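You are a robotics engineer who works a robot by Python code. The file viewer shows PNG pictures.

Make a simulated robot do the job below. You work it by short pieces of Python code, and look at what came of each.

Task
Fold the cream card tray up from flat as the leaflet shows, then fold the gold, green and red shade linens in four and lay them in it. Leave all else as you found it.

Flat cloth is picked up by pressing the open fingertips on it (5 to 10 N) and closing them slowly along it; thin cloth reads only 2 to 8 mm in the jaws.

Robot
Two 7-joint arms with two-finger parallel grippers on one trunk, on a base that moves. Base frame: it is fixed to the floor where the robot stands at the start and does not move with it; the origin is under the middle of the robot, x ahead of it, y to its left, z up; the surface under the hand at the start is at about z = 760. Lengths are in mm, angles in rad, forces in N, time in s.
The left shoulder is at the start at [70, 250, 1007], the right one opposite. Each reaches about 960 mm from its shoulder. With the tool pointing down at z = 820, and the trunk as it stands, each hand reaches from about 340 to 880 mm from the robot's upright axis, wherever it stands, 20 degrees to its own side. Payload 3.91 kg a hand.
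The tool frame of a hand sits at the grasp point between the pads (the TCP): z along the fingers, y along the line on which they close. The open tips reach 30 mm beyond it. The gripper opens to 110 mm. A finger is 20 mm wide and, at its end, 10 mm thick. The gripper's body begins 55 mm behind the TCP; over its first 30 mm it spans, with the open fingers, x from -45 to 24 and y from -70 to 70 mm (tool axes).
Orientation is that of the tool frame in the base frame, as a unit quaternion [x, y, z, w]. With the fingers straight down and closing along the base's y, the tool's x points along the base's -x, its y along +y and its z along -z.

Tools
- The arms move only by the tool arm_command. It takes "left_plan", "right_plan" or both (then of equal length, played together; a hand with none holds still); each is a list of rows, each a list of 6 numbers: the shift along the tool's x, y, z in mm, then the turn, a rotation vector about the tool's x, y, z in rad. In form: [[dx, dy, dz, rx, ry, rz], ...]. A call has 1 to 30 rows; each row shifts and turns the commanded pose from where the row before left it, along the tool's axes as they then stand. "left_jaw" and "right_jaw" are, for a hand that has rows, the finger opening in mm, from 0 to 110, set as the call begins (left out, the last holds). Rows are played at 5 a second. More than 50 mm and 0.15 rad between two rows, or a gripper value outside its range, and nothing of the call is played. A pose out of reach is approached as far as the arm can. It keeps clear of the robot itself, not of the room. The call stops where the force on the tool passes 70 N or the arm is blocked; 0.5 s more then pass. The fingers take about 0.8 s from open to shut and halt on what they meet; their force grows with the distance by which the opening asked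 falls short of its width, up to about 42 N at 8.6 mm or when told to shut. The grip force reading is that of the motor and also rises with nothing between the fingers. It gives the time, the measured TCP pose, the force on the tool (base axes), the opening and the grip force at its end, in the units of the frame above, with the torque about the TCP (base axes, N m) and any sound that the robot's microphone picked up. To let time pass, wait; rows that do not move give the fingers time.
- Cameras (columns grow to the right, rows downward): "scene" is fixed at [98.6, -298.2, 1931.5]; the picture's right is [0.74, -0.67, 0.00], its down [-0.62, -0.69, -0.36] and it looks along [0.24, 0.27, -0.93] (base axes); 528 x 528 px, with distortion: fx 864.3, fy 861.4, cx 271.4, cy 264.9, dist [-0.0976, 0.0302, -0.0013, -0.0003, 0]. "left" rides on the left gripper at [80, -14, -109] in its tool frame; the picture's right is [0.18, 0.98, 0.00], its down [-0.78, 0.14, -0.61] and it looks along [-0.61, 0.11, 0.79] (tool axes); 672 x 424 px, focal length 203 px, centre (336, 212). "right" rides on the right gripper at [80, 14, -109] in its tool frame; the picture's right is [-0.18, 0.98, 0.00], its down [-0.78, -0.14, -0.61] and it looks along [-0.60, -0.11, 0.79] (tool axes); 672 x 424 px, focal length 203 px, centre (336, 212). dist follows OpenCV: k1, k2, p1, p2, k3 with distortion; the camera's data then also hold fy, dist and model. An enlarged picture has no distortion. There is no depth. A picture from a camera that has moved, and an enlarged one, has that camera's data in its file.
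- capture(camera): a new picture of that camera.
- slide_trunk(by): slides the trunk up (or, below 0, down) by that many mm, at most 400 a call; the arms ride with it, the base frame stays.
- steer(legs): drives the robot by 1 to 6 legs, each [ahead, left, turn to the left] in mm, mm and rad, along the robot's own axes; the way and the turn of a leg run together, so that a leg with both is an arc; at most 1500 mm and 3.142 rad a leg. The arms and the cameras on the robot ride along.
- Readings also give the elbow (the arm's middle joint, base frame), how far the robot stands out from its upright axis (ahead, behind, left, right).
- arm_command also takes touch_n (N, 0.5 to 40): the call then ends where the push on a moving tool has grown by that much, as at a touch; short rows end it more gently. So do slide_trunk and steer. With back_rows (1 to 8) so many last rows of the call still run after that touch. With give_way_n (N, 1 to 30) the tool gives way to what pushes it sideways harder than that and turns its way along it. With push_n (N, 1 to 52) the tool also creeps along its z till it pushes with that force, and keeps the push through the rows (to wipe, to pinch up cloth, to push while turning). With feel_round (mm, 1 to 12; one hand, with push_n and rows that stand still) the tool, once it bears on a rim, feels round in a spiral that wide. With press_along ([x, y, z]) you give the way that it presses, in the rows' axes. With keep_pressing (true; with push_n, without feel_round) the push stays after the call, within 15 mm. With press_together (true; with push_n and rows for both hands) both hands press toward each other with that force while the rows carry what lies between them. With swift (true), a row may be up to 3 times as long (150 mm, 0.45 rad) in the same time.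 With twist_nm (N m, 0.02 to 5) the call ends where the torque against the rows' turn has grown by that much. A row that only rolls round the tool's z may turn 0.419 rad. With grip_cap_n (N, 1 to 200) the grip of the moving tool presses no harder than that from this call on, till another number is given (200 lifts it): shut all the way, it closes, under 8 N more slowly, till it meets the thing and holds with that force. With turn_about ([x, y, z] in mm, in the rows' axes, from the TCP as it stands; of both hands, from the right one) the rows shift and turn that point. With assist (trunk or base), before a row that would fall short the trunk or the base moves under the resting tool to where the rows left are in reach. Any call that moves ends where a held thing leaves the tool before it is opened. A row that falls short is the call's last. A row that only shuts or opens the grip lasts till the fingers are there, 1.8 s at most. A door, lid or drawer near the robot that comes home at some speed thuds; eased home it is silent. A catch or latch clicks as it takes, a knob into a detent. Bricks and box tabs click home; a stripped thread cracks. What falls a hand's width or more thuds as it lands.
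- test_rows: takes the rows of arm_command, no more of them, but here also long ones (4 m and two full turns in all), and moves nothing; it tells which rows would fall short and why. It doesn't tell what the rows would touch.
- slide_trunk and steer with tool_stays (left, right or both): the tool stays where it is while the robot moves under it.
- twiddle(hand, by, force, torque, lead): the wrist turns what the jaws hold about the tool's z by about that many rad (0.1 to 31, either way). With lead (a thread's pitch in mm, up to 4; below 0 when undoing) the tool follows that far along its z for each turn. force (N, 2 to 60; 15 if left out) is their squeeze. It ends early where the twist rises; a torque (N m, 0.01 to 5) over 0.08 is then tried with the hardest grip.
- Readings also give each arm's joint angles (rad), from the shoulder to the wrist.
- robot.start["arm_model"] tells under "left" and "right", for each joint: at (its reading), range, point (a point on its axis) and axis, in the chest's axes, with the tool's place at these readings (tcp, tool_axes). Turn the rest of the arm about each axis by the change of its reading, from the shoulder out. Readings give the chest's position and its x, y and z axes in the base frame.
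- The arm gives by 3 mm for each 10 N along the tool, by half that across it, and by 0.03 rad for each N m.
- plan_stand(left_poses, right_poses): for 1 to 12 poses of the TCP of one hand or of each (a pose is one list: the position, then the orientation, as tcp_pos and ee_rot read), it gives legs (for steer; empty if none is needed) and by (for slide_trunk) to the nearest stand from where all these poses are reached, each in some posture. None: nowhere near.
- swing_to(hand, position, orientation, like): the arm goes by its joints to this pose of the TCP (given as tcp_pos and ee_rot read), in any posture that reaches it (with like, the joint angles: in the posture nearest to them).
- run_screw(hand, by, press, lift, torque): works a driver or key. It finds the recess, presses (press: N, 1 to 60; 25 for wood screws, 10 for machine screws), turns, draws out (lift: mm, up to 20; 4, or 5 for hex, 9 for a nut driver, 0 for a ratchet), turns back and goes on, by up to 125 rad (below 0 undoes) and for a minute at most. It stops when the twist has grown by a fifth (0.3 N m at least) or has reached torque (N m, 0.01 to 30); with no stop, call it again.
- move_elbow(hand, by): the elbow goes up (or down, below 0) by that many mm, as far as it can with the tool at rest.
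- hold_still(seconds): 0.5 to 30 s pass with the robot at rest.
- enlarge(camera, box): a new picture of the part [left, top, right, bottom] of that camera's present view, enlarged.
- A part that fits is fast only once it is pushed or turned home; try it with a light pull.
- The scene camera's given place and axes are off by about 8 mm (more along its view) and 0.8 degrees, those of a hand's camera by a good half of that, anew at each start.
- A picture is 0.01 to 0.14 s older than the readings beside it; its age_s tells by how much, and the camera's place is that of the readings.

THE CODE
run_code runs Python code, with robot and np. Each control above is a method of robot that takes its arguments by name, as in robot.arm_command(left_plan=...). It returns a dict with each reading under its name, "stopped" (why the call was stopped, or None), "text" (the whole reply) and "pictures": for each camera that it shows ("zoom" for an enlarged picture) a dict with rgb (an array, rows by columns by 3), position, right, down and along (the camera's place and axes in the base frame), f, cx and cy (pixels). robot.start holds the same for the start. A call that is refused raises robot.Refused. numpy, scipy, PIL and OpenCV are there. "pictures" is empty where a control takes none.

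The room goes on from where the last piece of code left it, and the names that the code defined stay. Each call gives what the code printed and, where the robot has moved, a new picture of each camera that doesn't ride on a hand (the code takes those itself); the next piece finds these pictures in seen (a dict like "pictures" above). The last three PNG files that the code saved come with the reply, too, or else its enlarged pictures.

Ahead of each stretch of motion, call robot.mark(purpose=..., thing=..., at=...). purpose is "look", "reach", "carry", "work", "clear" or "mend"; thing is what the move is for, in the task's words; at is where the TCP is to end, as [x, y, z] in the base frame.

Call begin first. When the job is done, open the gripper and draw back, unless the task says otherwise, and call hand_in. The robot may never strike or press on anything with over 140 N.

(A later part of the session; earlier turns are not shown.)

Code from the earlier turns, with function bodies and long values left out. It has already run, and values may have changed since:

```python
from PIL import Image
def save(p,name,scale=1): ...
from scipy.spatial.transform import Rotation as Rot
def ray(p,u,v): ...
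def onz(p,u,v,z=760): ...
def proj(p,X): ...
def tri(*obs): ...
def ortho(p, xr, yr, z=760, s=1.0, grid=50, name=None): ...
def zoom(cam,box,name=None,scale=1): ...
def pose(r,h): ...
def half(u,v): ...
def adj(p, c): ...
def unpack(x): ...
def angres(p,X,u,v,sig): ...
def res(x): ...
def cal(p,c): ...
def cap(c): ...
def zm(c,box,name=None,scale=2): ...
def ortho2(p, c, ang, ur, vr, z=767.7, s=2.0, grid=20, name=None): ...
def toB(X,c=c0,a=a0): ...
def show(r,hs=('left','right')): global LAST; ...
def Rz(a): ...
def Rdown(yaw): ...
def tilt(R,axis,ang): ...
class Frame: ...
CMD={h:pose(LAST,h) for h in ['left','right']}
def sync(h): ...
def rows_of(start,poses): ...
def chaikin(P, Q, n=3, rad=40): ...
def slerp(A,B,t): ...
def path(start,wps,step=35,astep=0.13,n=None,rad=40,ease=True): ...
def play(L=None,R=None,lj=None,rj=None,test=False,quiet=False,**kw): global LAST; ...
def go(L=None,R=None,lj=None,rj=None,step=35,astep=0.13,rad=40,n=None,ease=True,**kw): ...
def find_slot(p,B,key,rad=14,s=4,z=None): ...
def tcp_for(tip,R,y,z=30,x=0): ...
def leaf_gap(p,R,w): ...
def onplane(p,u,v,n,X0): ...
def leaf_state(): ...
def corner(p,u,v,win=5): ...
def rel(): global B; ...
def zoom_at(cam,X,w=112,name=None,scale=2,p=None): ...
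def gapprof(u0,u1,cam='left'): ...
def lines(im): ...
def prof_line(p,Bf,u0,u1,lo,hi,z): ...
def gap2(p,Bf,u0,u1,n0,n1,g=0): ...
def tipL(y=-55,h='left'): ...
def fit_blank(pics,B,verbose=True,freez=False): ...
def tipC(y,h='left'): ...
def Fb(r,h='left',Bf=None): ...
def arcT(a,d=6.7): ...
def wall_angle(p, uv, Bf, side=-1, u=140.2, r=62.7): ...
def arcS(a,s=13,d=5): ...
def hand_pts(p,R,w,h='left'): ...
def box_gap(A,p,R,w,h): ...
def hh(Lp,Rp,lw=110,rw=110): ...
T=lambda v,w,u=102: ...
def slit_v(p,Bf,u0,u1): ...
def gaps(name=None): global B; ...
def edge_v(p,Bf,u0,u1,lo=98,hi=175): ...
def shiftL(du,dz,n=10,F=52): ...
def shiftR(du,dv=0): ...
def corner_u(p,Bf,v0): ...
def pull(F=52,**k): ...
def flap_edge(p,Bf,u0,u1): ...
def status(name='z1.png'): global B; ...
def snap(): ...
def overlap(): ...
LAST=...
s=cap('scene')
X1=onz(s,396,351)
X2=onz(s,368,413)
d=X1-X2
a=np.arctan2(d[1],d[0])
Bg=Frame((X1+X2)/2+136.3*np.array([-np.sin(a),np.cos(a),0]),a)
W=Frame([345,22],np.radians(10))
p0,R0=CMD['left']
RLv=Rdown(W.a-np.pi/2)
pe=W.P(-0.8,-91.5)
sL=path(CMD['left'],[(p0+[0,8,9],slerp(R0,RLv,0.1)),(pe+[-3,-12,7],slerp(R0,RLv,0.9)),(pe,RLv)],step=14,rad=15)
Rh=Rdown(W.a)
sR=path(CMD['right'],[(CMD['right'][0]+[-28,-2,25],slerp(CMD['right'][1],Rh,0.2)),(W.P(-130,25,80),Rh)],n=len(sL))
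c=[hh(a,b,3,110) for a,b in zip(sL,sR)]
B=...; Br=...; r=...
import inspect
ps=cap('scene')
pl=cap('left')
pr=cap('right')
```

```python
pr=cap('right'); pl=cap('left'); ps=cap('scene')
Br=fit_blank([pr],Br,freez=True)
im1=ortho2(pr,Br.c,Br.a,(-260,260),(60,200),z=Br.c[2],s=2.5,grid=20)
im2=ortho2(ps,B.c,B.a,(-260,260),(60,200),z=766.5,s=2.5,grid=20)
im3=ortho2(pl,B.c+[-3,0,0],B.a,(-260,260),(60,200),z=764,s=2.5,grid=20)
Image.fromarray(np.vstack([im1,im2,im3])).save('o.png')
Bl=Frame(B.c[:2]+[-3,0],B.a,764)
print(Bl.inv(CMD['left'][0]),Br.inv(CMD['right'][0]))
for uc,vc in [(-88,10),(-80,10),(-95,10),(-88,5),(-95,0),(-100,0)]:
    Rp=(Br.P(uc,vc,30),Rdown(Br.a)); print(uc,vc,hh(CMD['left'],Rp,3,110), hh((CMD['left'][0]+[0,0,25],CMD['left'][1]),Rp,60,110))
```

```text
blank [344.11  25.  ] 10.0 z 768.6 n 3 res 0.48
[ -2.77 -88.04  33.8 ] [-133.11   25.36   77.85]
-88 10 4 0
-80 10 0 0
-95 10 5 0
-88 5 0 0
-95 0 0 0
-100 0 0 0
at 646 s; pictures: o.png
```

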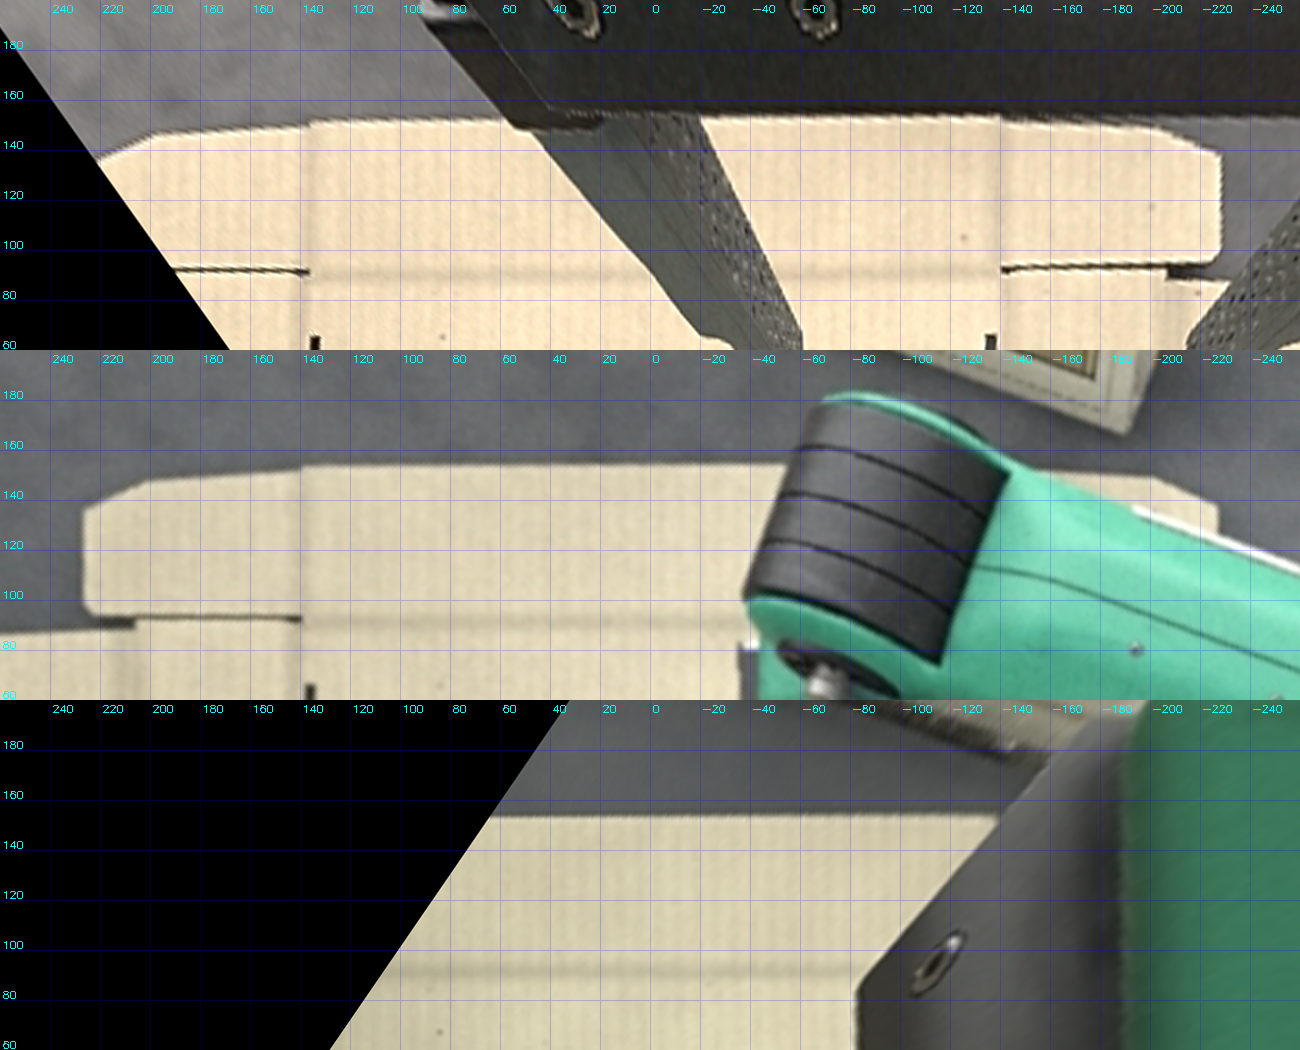

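```python
Br=Frame(Br.c[:2],np.radians(10.0),767.5)
Rr=Rdown(Br.a)
wp=[(Br.P(-98,20,52),Rr),(Br.P(-89,17,42),Rr),(Br.P(-89,17,33.5),Rr)]
S=path(CMD['right'],wp,rad=8); print([hh(CMD['left'],s,3,110) for s in S])
t=go(R=wp,rad=8,test=True)
```

```text
[18, 10, 5]
every row is in reach
at 646 s; pictures: scene
```

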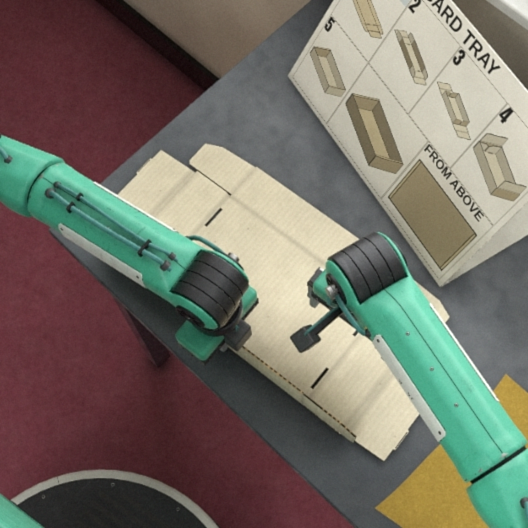

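```python
for uc,vc in [(-95,17),(-97,18),(-100,18)]:
    print(uc,vc,hh(CMD['left'],(Br.P(uc,vc,31),Rr),3,110))
uc,vc=-97,18
assert hh(CMD['left'],(Br.P(uc,vc,31),Rr),3,110)>=9
robot.mark(purpose='reach',thing='cream card tray',at=list(Br.P(uc,vc,30)))
r=go(R=[(Br.P(uc-5,vc+1,50),Rr),(Br.P(uc,vc,42),Rr),(Br.P(uc,vc,33),Rr)],rad=8,step=25)
robot.mark(purpose='work',thing='cream card tray',at=list(Br.P(uc,vc,30)))
r=robot.arm_command(right_plan=[[0]*6]*4,push_n=38,keep_pressing=True); show(r); print(r['text'][:300])
HOLD=dict(CMD)
```

```text
-95 17 6
-97 18 6
-100 18 6
Traceback (most recent call last):
  File "code79", line 4, in <module>
    assert hh(CMD['left'],(Br.P(uc,vc,31),Rr),3,110)>=9
           ^^^^^^^^^^^^^^^^^^^^^^^^^^^^^^^^^^^^^^^^^^^^
AssertionError
at 646 s; pictures: none, as the robot has not moved
```

```python
uc,vc=-92,19
Ltrue=(Br.P(-3,-92,33),CMD['left'][1]); print(hh(Ltrue,(Br.P(uc,vc,31),Rr),3,110))
robot.mark(purpose='reach',thing='cream card tray',at=list(Br.P(uc,vc,30)))
r=go(R=[(Br.P(uc-5,vc+1,50),Rr),(Br.P(uc,vc,42),Rr),(Br.P(uc,vc,33),Rr)],rad=8,step=25)
show(r)
robot.mark(purpose='work',thing='cream card tray',at=list(Br.P(uc,vc,30)))
r=robot.arm_command(right_plan=[[0]*6]*4,push_n=38,keep_pressing=True); show(r); print(r['text'][:300])
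```

```text
3
t 647.6 stopped None
  right pos [378.2, -61.4, 800.9] F [-0.1, -0.1, -0.3] T [0.01, 0.0, 0.01] w 110.0 gf 0.1 q [1.58, 0.508, -1.616, 1.719, -1.574, 1.525, -1.857]
  {"right joints allow a turn about the tool's z of": [4.887, -1.047]}
  err right [-0.6  0.9  0.4] 0.0066
t 647.6 stopped None
  left pos [254.4, 6.0, 797.7] F [0.6, -0.1, 0.2] T [0.16, -0.01, 0.0] w 2.2 gf 42.1 q [1.473, 0.372, -1.511, 1.929, 1.492, -1.621, -0.082]
  right pos [378.2, -61.4, 800.9] F [-0.1, -0.1, -0.3] T [0.01, 0.0, 0.01] w 110.0 gf 0.1 q [1.58, 0.508, -1.616, 1.719, -1.574, 1.525, -1.857]
  {"right joints allow a turn about the tool's z of": [4.887, -1.047]}
t 648.6 stopped None
  left pos [254.0, 6.0, 793.2] F [3.9, -1.2, -11.3] T [0.23, -0.13, 0.0] w 2.2 gf 42.5 q [1.466, 0.372, -1.52, 1.925, 1.48, -1.616, -0.086]
  right pos [378.0, -61.5, 795.8] F [-2.9, -1.2, 34.8] T [-0.54, 0.09, -0.06] w 110.0 gf 0.1 q [1.569, 0.504, -1.621, 1.712, -1.587, 1.522, -1.859]
  {'left_mean force': [2.58, 0.31, -7.05], 'right_mean force': [-1.71, -3.21, 17.69], 'right_still pressing with': 38, "right joints allow a turn about the tool's z of": [4.887, -1.047]}
t: 648.6
left_tcp_pos: [254.0, 6.0, 793.2]
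left_ee_rot: [0.641, 0.767, 0.001, 0.0]
left_ft_force: [3.9, -1.2, -11.3]
left_mean force: [2.58, 0.31, -7.05]
left_wrist_torque: [0.23, -0.13, 0.0]
left_grip_width: 2.2
left_grip_force: 42.5
left_joint angles: [1.466, 0.372, -1.52, 1.925, 1.48, -1.616, -0.
at 649 s; pictures: scene
```

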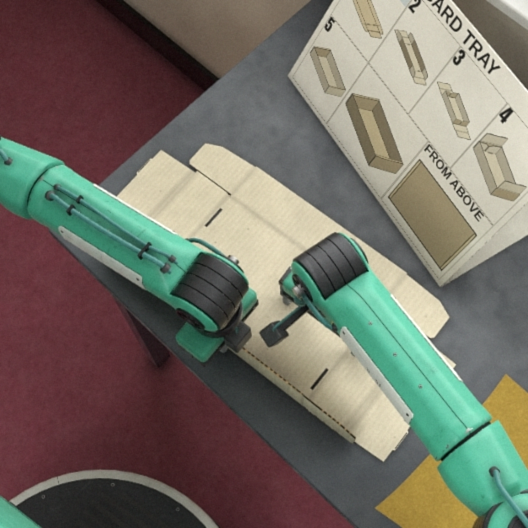

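```python
Bl=Frame(B.c[:2]+[-3,0]+2*B.v[:2],B.a,763.2)
RL=Rdown(Bl.a-np.pi/2)
uL=60
def nearT(v,w,u=uL,h=31.5,R=None): R=RL if R is None else R; return (tcp_for(Bl.P(u,v,w),R,-h),R)
def farT(v,w,u=uL,h=31.5,R=None): R=RL if R is None else R; return (tcp_for(Bl.P(u,v,w),R,h),R)
wp1=[nearT(-122,12,2),nearT(-122,30,25),nearT(-116,43,uL)]
wp2=[nearT(-95,44),nearT(-84,43.5),nearT(-70,40),nearT(-57,31)]
wp3=[nearT(-49,23),nearT(-45.5,14),nearT(-44.5,7.5)]
Rp=pose(LAST,'right')
print([hh(s,Rp,60,110) for s in path(CMD['left'],wp1+wp2+wp3,step=12,rad=5)])
t=go(L=wp1+wp2+wp3,rad=5,test=True)
robot.mark(purpose='work',thing='cream card tray',at=list(wp3[-1][0]))
r=go(L=wp1,lj=60,step=16,rad=15)
pl=cap('left'); pr=cap('right'); ps=cap('scene'); save(pl,'l.png',2); save(pr,'r.png',2)
zoom_at('scene',B.P(-130,-100,40),w=150,name='z.png',p=ps); show(r)
```

```text
[0, 3, 13, 13, 17, 25, 33, 33, 33, 33, 33, 33, 32, 26, 24]
every row is in reach
t 650.8 stopped None
  left pos [248.9, 69.7, 835.8] F [-0.7, -0.7, 0.3] T [-0.01, 0.08, 0.01] w 59.9 gf 0.5 q [1.524, 0.527, -1.468, 1.983, 1.567, -1.656, -0.183]
  {'right_still pressing with': 38, "left joints allow a turn about the tool's z of": [2.793, -3.142]}
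  err left [-0.76  1.59 -0.4 ] 0.0045
t 650.8 stopped None
  left pos [248.9, 69.7, 835.8] F [-0.7, -0.7, 0.3] T [-0.01, 0.08, 0.01] w 59.9 gf 0.5 q [1.524, 0.527, -1.468, 1.983, 1.567, -1.656, -0.183]
  right pos [378.0, -61.2, 795.7] F [-2.5, -3.5, 37.8] T [-0.4, 0.09, -0.1] w 110.0 gf 0.0 q [1.567, 0.503, -1.621, 1.709, -1.588, 1.522, -1.861]
  {'right_still pressing with': 38, "left joints allow a turn about the tool's z of": [2.793, -3.142]}
at 651 s; pictures: scene, l.png, r.png, z.png
```

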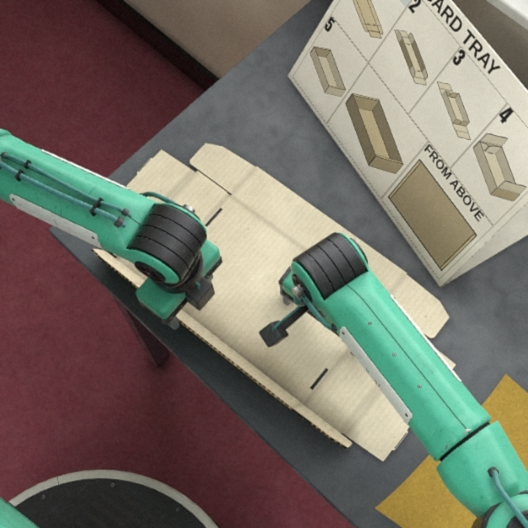

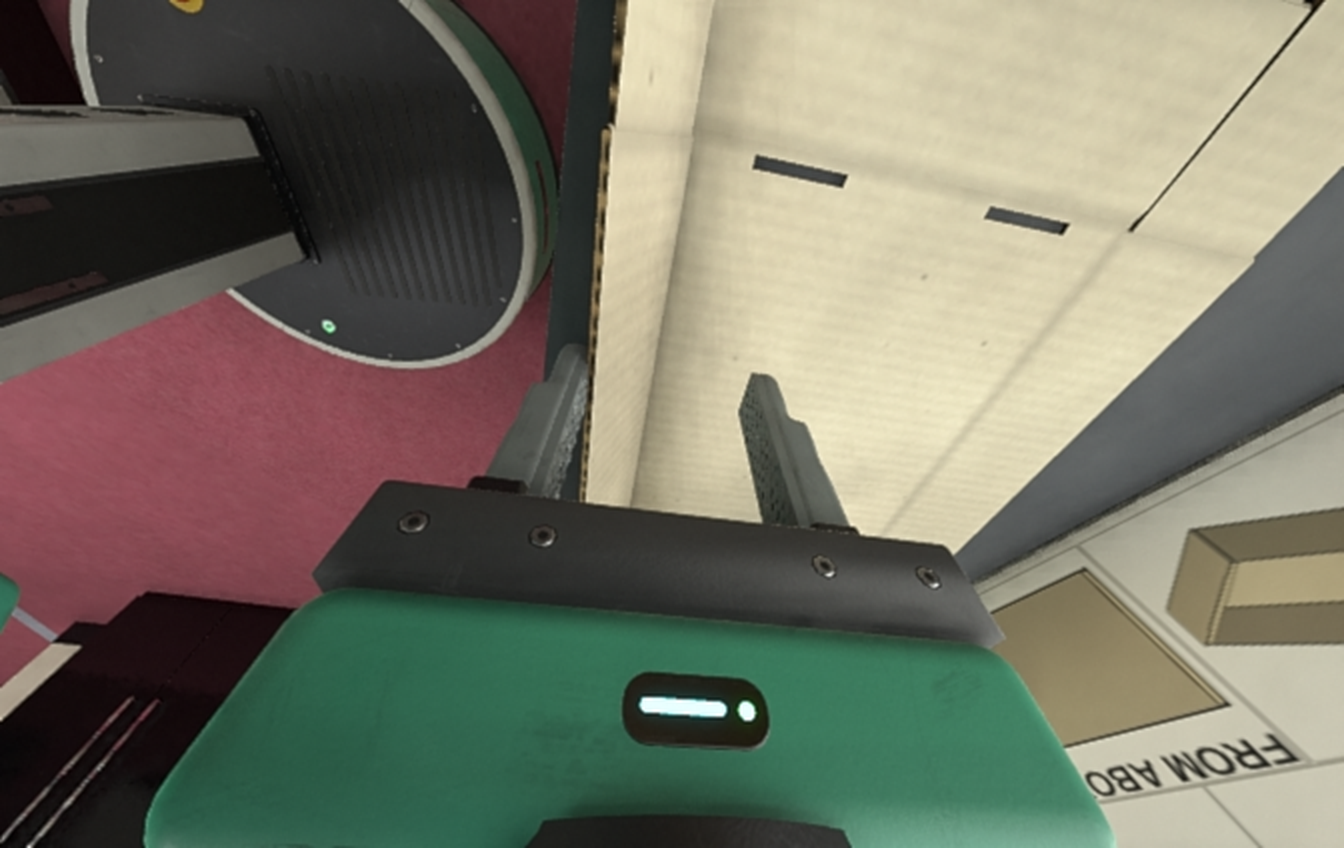

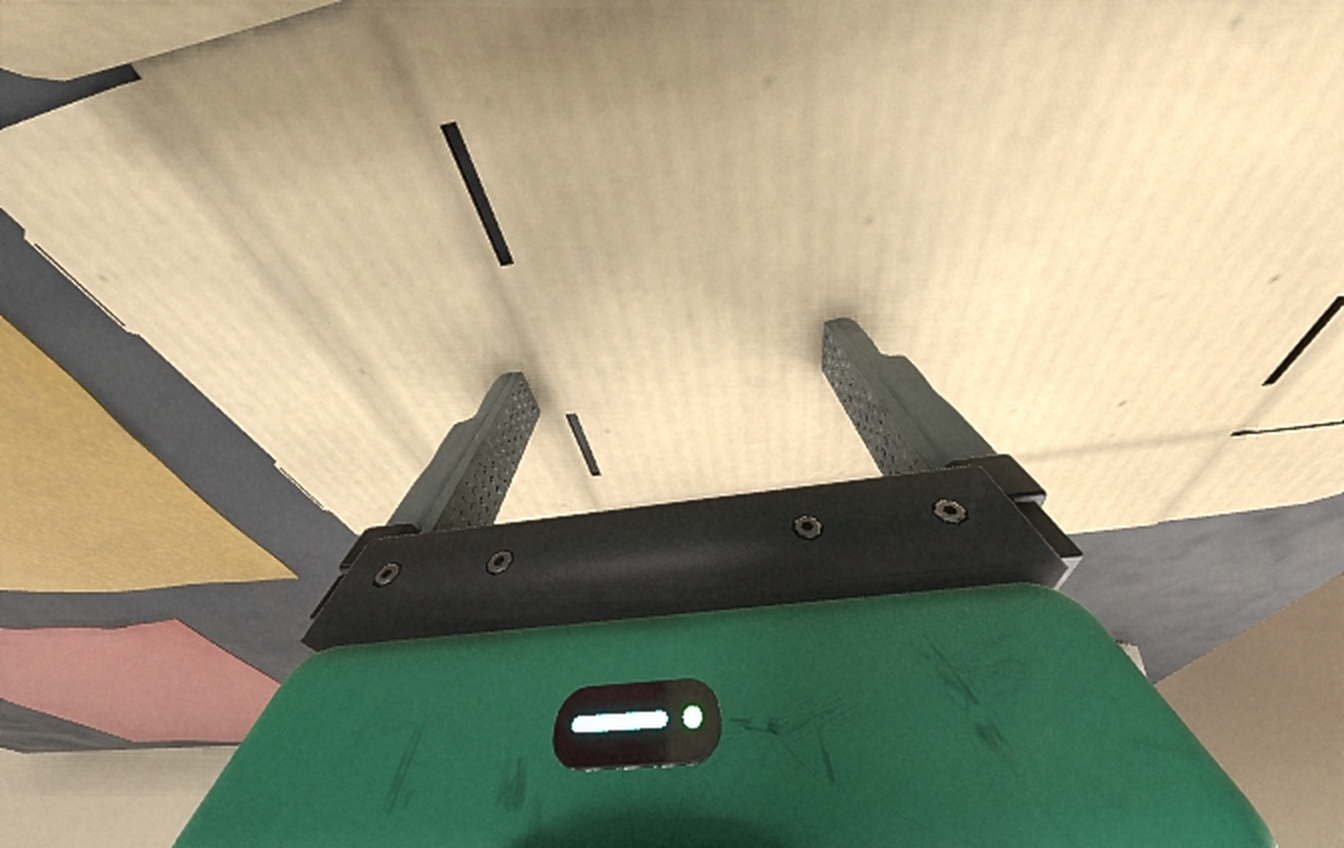

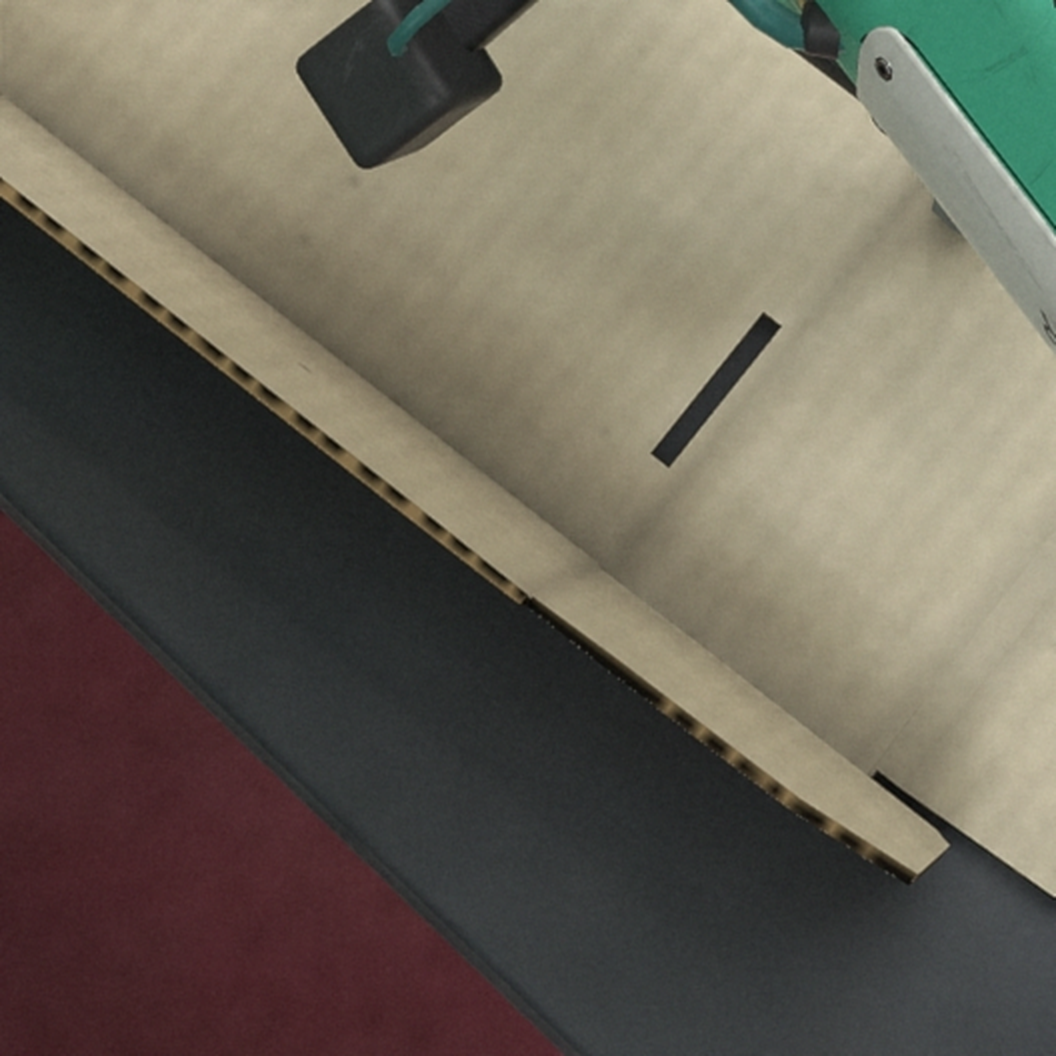

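```python
Bc=fit_blank([pl],Frame(B.c[:2]+[-3,0],B.a,764),freez=True)
Bc=Frame(Bc.c[:2],Bc.a,Bc.c[2]); print(wall_angle(pl,half(611,125),Bc,-1))
r=go(L=wp2,step=14,rad=5); print(Fb(r))
r=go(L=wp3,step=8,rad=3,touch_n=14); print(Fb(r), Bl.inv(tipL(-31.5)))
pl=cap('left'); save(pl,'l.png',2); pr=cap('right'); save(pr,'r.png',2)
```

```text
blank [343.4   24.24] 9.95 z 760.4 n 2 res 0.12
(np.float64(68.6), np.float64(0.5))
t 652.3 stopped None
  left pos [305.8, 79.5, 824.7] F [-5.8, -1.8, 2.4] T [-0.04, 0.28, 0.03] w 60.5 gf 3.2 q [1.506, 0.482, -1.473, 1.796, 1.539, -1.649, -0.326]
  {'right_still pressing with': 38, "left joints allow a turn about the tool's z of": [2.618, -3.316]}
  err left [-1.97  1.21  0.5 ] 0.0096
[-0.77 -6.02  2.4 ]
t 653.7 stopped stopped in row 4 (left hand): the force on the tool changed by as much as was asked; the commanded pose now lies on the row's line, as far along as the tool got
  left pos [311.6, 80.5, 821.2] F [-8.1, 0.0, 3.0] T [-0.08, 0.42, -0.02] w 60.8 gf 3.8 q [1.499, 0.473, -1.471, 1.766, 1.545, -1.653, -0.353]
  {'right_still pressing with': 38, "left joints allow a turn about the tool's z of": [2.618, -3.316], 'stopped in row 4 (left hand)': "the force on the tool changed by as much as was asked; the commanded pose now lies on the row's line, as far along as the tool got"}
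  err left [-8.48  0.05 20.5 ] 0.0238
[ 1.4  -7.98  3.  ] [ 61.56 -53.53  28.73]
at 654 s; pictures: scene, l.png, r.png
```

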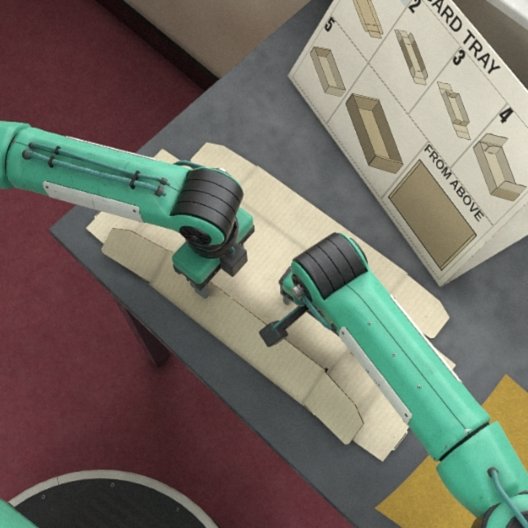

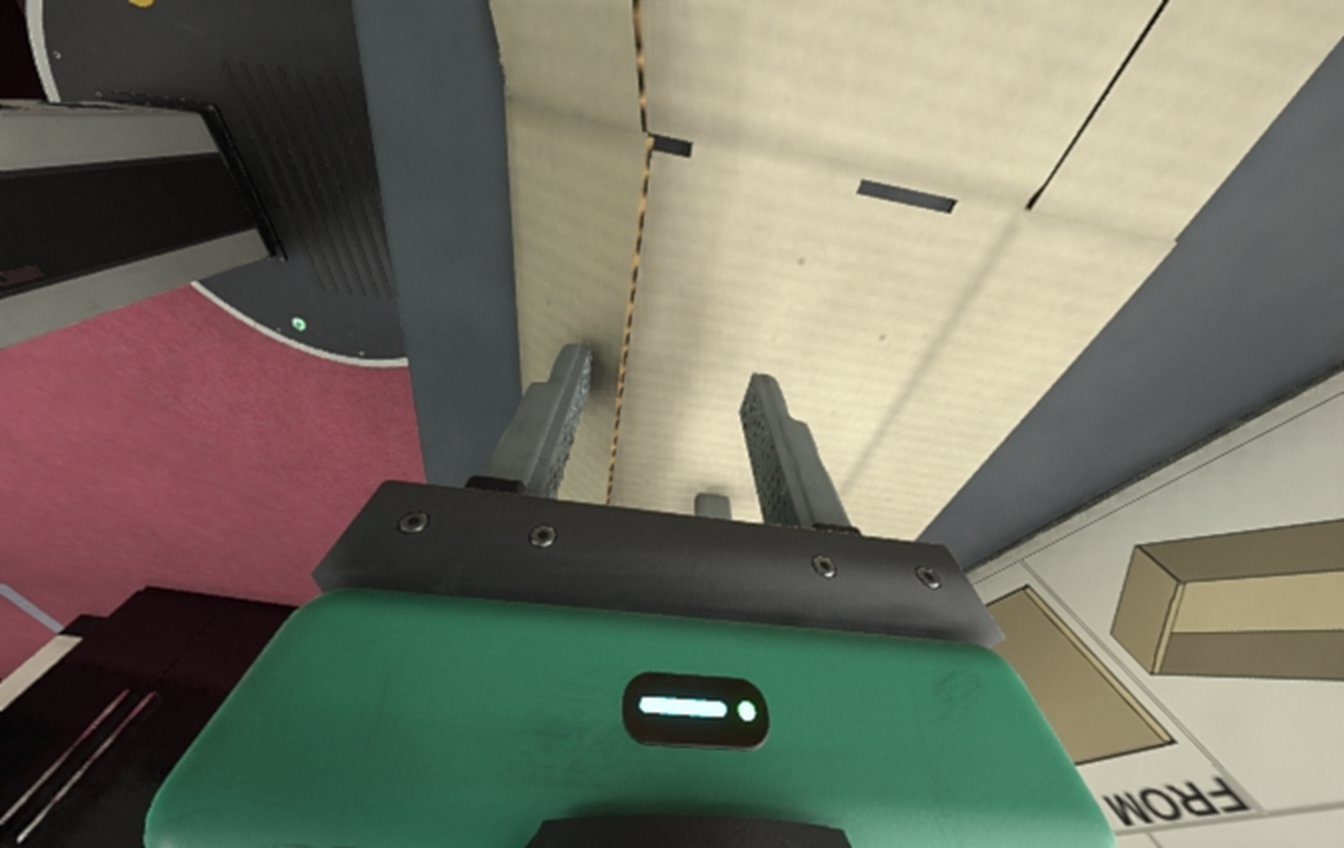

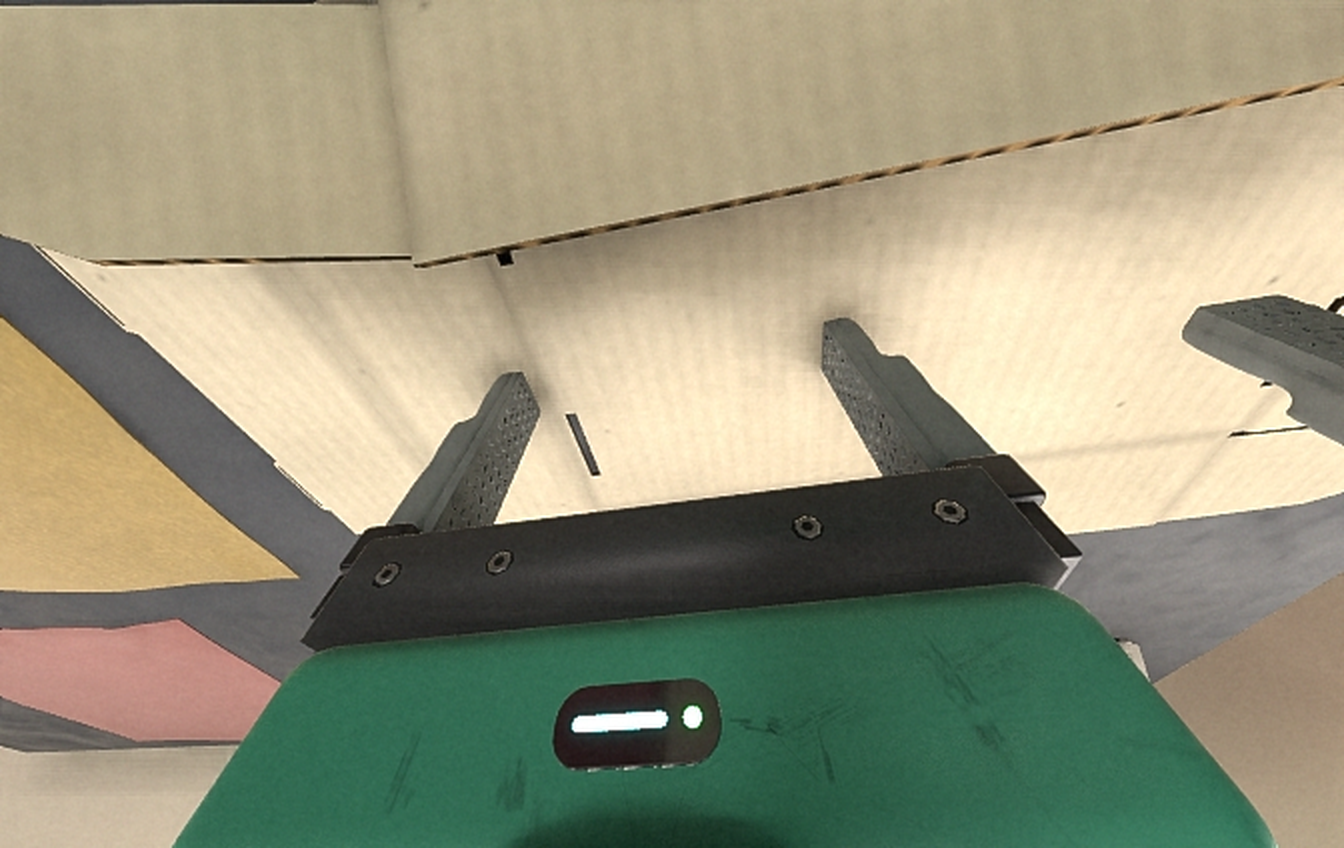

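```python
z=zoom_at('left',Bc.P(140,-40,35),w=112,name='z.png',p=pl)
print(wall_angle(pl,half(652,135),Bc,-1))
Br2=fit_blank([pr],Br,freez=True)
print(wall_angle(pr,half(416,268),Br,-1,u=-140.2))
print(Fb(robot.hold_still(seconds=0.5)))
```

```text
(np.float64(143.8), np.float64(1.1))
too few slots [(-136.3, 48.55)]
(np.float64(143.1), np.float64(2.3))
[ 1.69 -9.04  3.4 ]
at 654 s; pictures: scene, z.png
```

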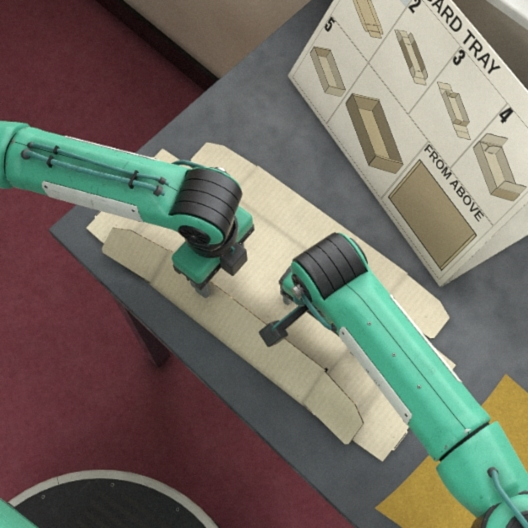

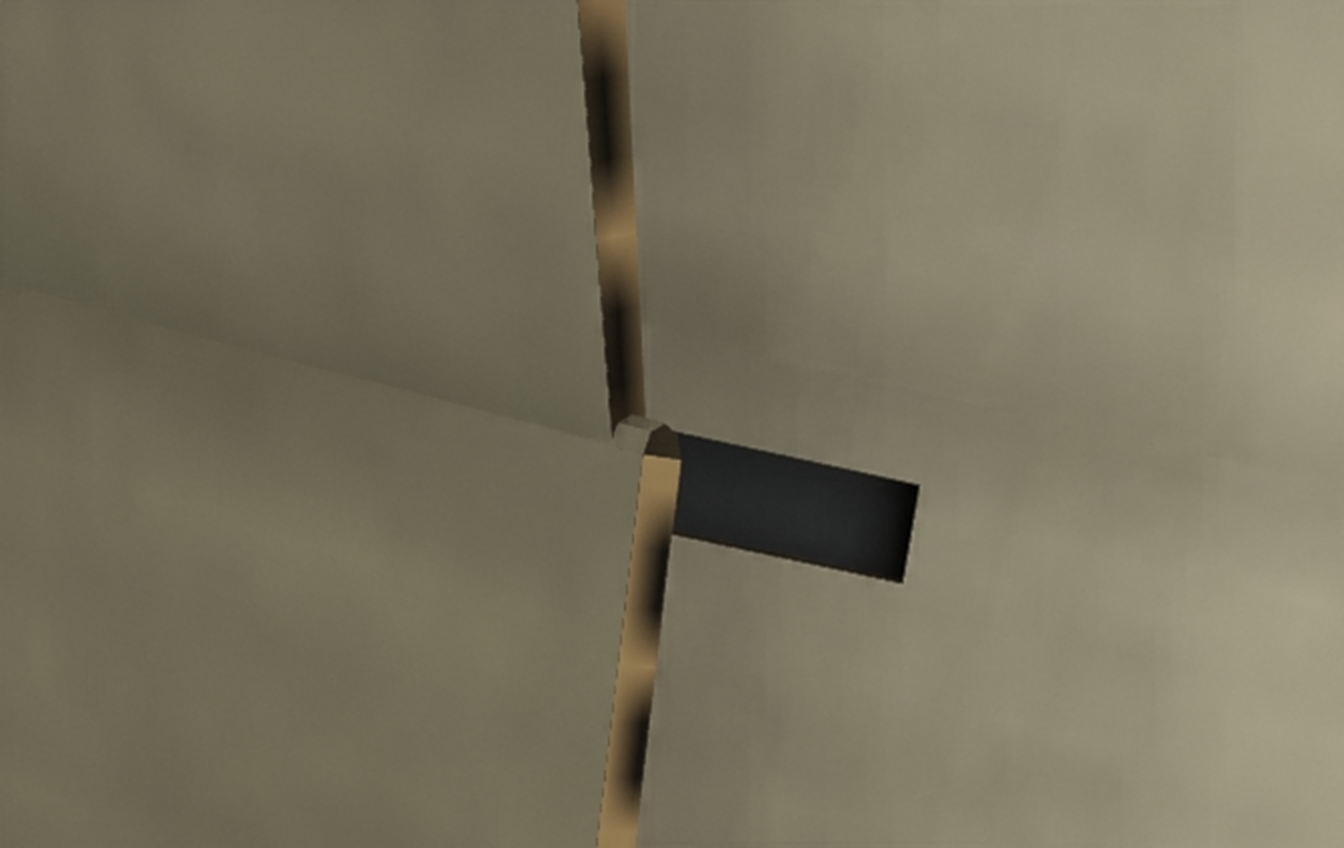

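```python
RLf=tilt(RL,Bl.u,np.radians(2.4))
if (RLf@[0,-1,0])[2]<0: RLf=tilt(RL,Bl.u,-np.radians(2.4))
print((RLf@[0,-113,0])[2])
H=56.7
wpa=[nearT(-68,44),nearT(-80,58),nearT(-80,70)]
wpb=[farT(60,72,h=H,R=RLf),farT(150,35,h=H,R=RLf),farT(161,16,h=H,R=RLf),farT(161,3,h=H,R=RLf)]
Rp=pose(LAST,'right')
print([hh(s,Rp,110,110) for s in path(CMD['left'],wpa+wpb,step=25,rad=15)])
t=go(L=wpa+wpb,rad=5,test=True)
robot.mark(purpose='clear',thing='cream card tray',at=list(wpa[-1][0]))
r=go(L=wpa,step=16,rad=8)
pl=cap('left'); save(pl,'l.png',2)
robot.mark(purpose='reach',thing='cream card tray',at=list(wpb[-1][0]))
r=go(L=wpb,lj=110,step=32,rad=20); print(Bl.inv(tipL(H)))
pl2=cap('left'); save(pl2,'l2.png',2); zoom_at('left',Bl.P(uL,158,0),w=112,name='z.png',p=pl2)
```

```text
4.731948871399558
[33, 33, 33, 33, 33, 33, 33, 33, 33, 25, 23]
every row is in reach
t 655.9 stopped None
  left pos [287.3, 75.3, 861.4] F [0.5, 0.1, -0.2] T [-0.03, 0.08, 0.01] w 59.8 gf 0.0 q [1.548, 0.496, -1.428, 1.869, 1.574, -1.691, -0.26]
  {'right_still pressing with': 38, "left joints allow a turn about the tool's z of": [2.618, -3.142]}
  err left [ 2.18  0.98 -1.8 ] 0.0221
t 657.7 stopped None
  left pos [440.7, 102.6, 799.7] F [0.3, 0.2, -0.1] T [-0.03, 0.04, 0.01] w 109.6 gf 0.0 q [1.487, 0.295, -1.477, 1.26, 1.491, -1.625, -0.672]
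  {'right_still pressing with': 38, "left joints allow a turn about the tool's z of": [2.269, -3.665]}
  err left [3.79 1.68 1.15] 0.0207
[ 61.42 165.63   5.22]
at 658 s; pictures: scene, l.png, l2.png, z.png
```

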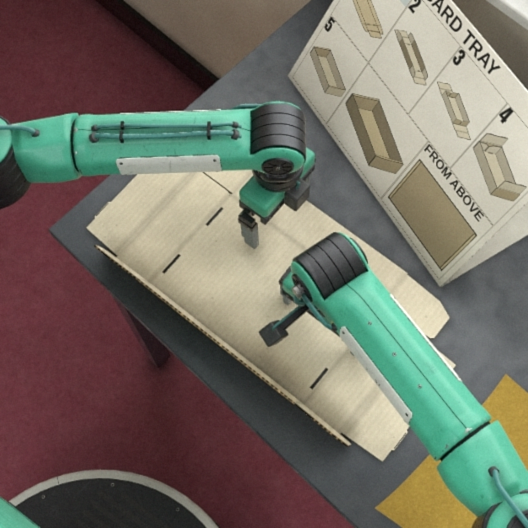

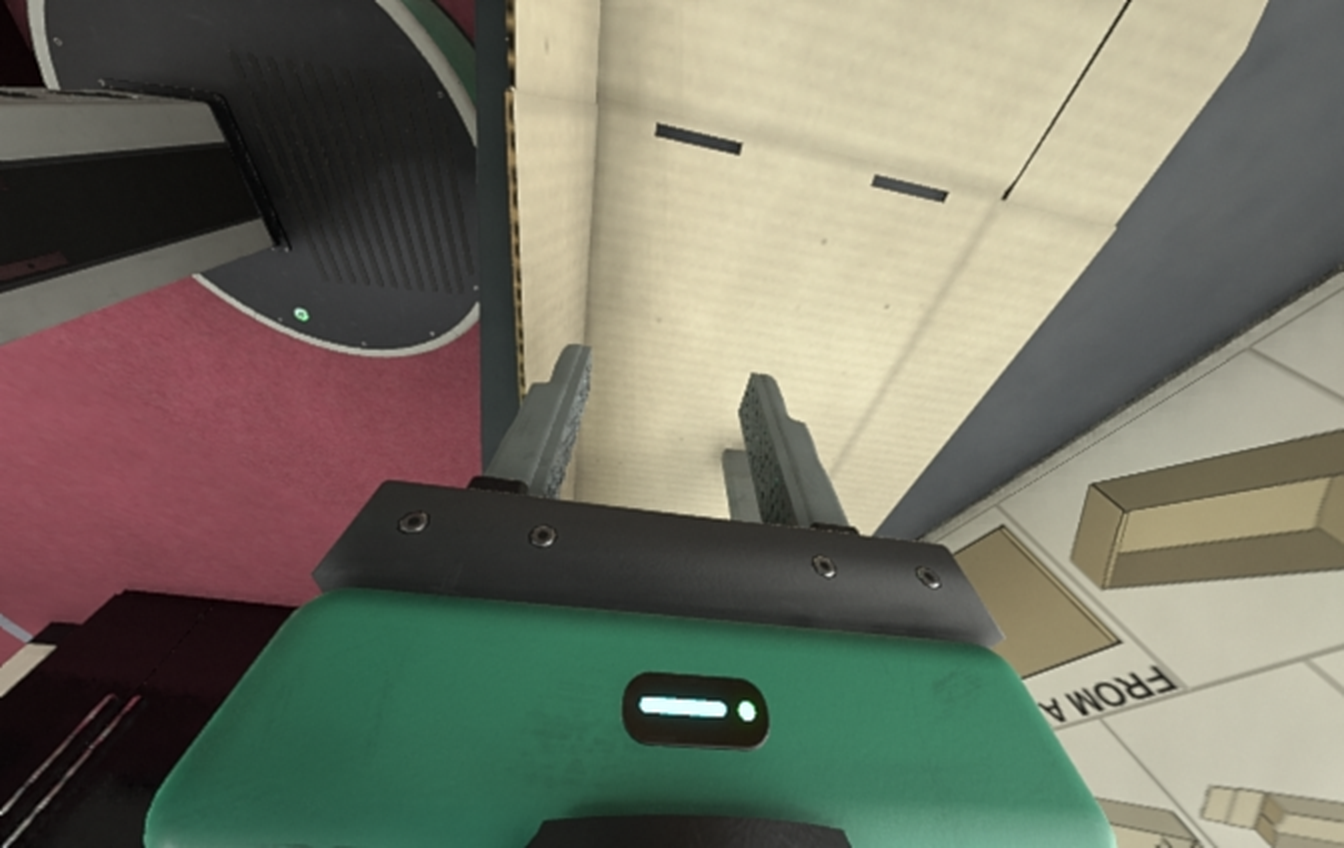

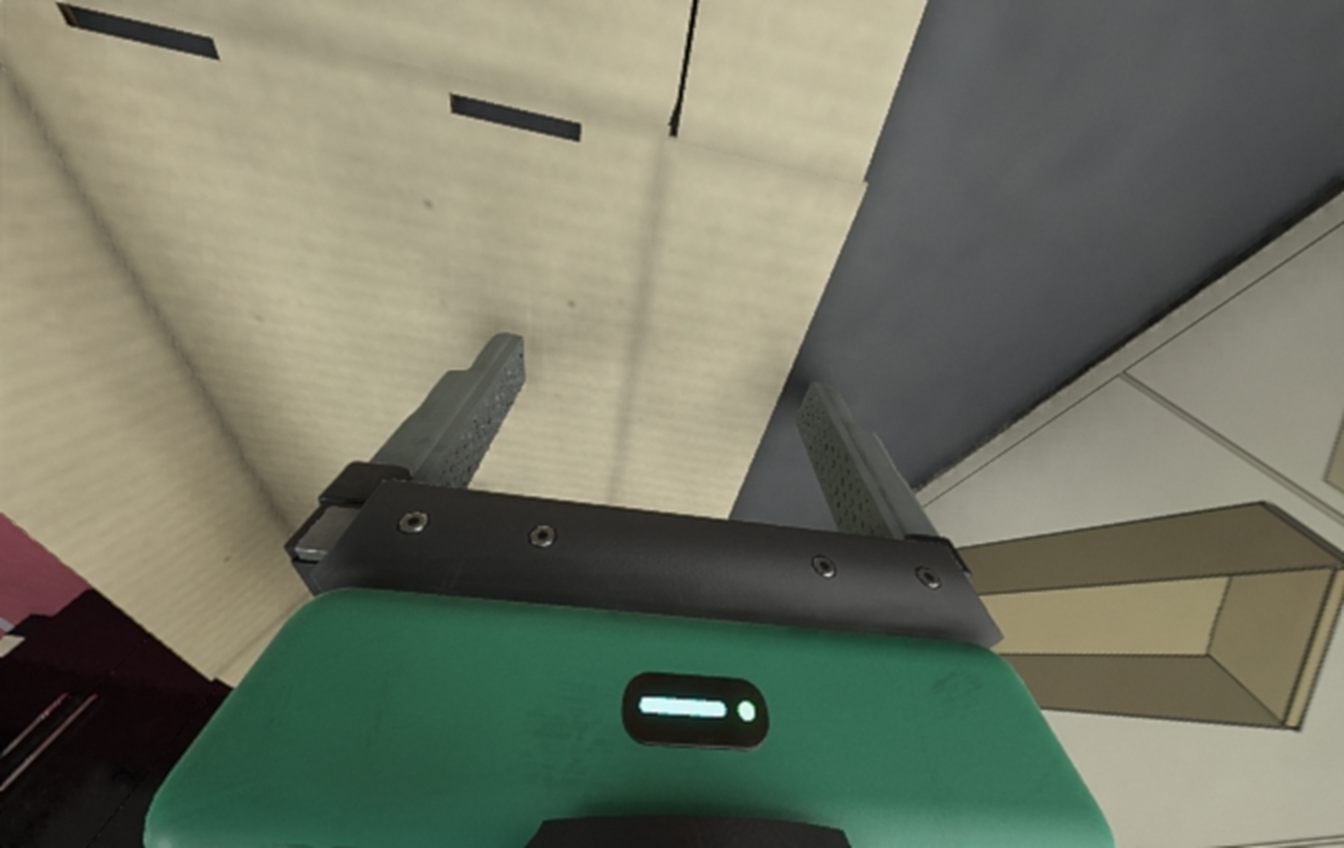

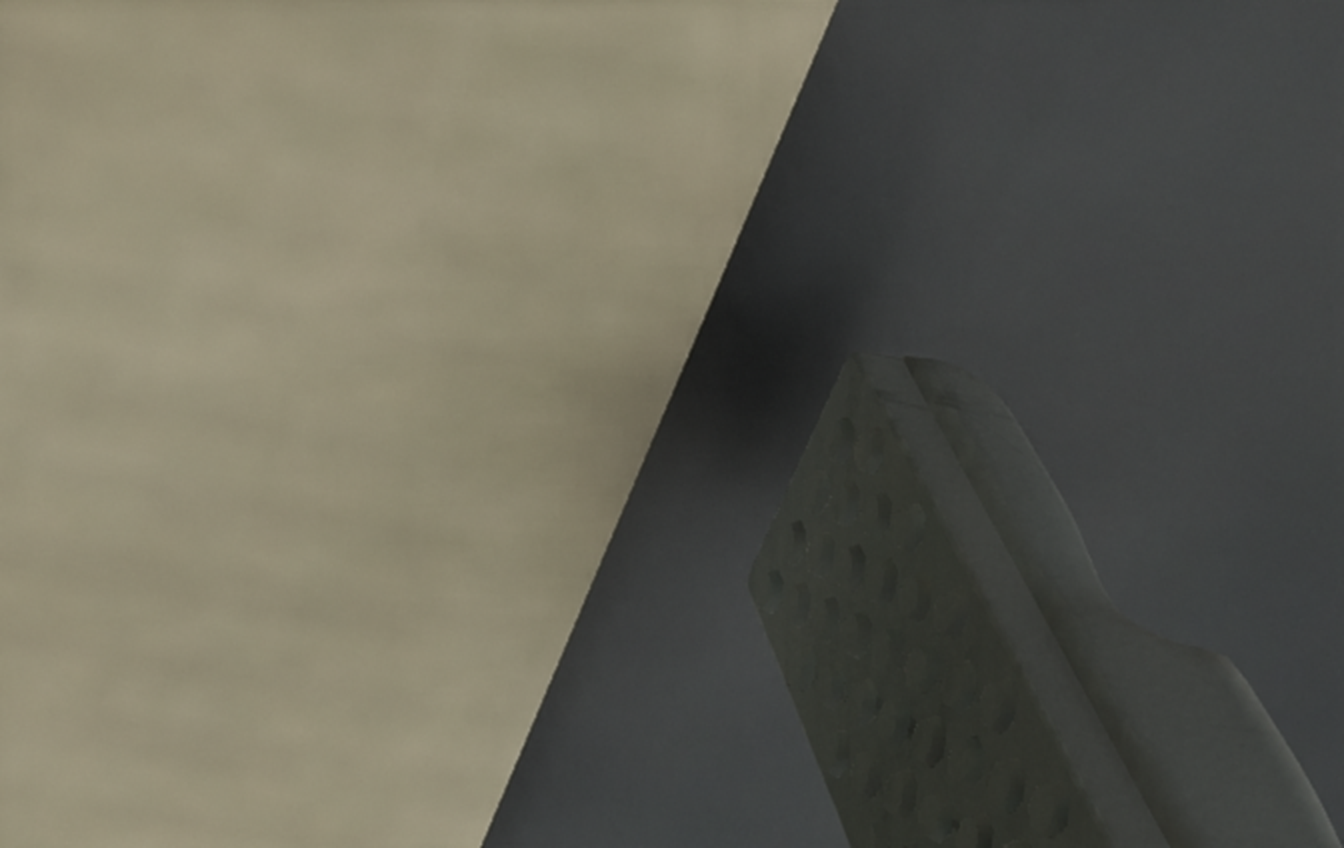

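```python
Bc=fit_blank([pl],Bc,freez=True); print('near rest',wall_angle(pl,half(515,88),Bc,-1))
sync('left')
r=go(L=[farT(159,1.5,h=H,R=RLf),farT(158.5,-7,h=H,R=RLf)],step=6,rad=0,ease=False,touch_n=2.5); print(Bl.inv(tipL(H)),Bl.inv(tipL(-H)),Fb(r))
w0=Bl.inv(tipL(H))[2]
if r['stopped']:
    p,Q=CMD['left']
    r=go(L=[(p-12*Bl.v+[0,0,0.1],Q)],step=6,rad=0,ease=False,touch_n=3.5); print(Bl.inv(tipL(H)),Fb(r))
zoom_at('left',Bl.P(uL,158,0),w=112,name='z.png')
```

```text
blank [343.9   24.34] 9.61 z 757.4 n 2 res 0.18
near rest (np.float64(75.3), np.float64(0.4))
t 659.1 stopped stopped in row 3 (left hand): the force on the tool changed by as much as was asked; the commanded pose now lies on the row's line, as far along as the tool got
  left pos [434.0, 101.1, 791.4] F [1.0, 0.5, -0.2] T [0.01, 0.04, 0.03] w 109.8 gf 0.5 q [1.48, 0.304, -1.492, 1.278, 1.506, -1.614, -0.67]
  {'right_still pressing with': 38, "left joints allow a turn about the tool's z of": [2.269, -3.665], 'stopped in row 3 (left hand)': "the force on the tool changed by as much as was asked; the commanded pose now lies on the row's line, as far along as the tool got"}
  err left [-0.45  0.61  2.85] 0.0053
[ 60.49 158.22  -4.05] [60.57 44.91  0.5 ] [ 0.32  1.07 -0.2 ]
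t 660.0 stopped stopped in row 2 (left hand): the force on the tool changed by as much as was asked; the commanded pose now lies on the row's line, as far along as the tool got
  left pos [433.5, 101.2, 791.9] F [1.1, 0.1, 0.0] T [-0.02, 0.04, 0.0] w 109.8 gf 0.5 q [1.48, 0.304, -1.491, 1.279, 1.504, -1.616, -0.67]
  {'right_still pressing with': 38, "left joints allow a turn about the tool's z of": [2.269, -3.665], 'stopped in row 2 (left hand)': "the force on the tool changed by as much as was asked; the commanded pose now lies on the row's line, as far along as the tool got"}
  err left [11.32  2.17  0.4 ] 0.0032
[ 60.58 157.83  -3.4 ] [-0.09  1.1   0.  ]
at 660 s; pictures: scene, z.png
```

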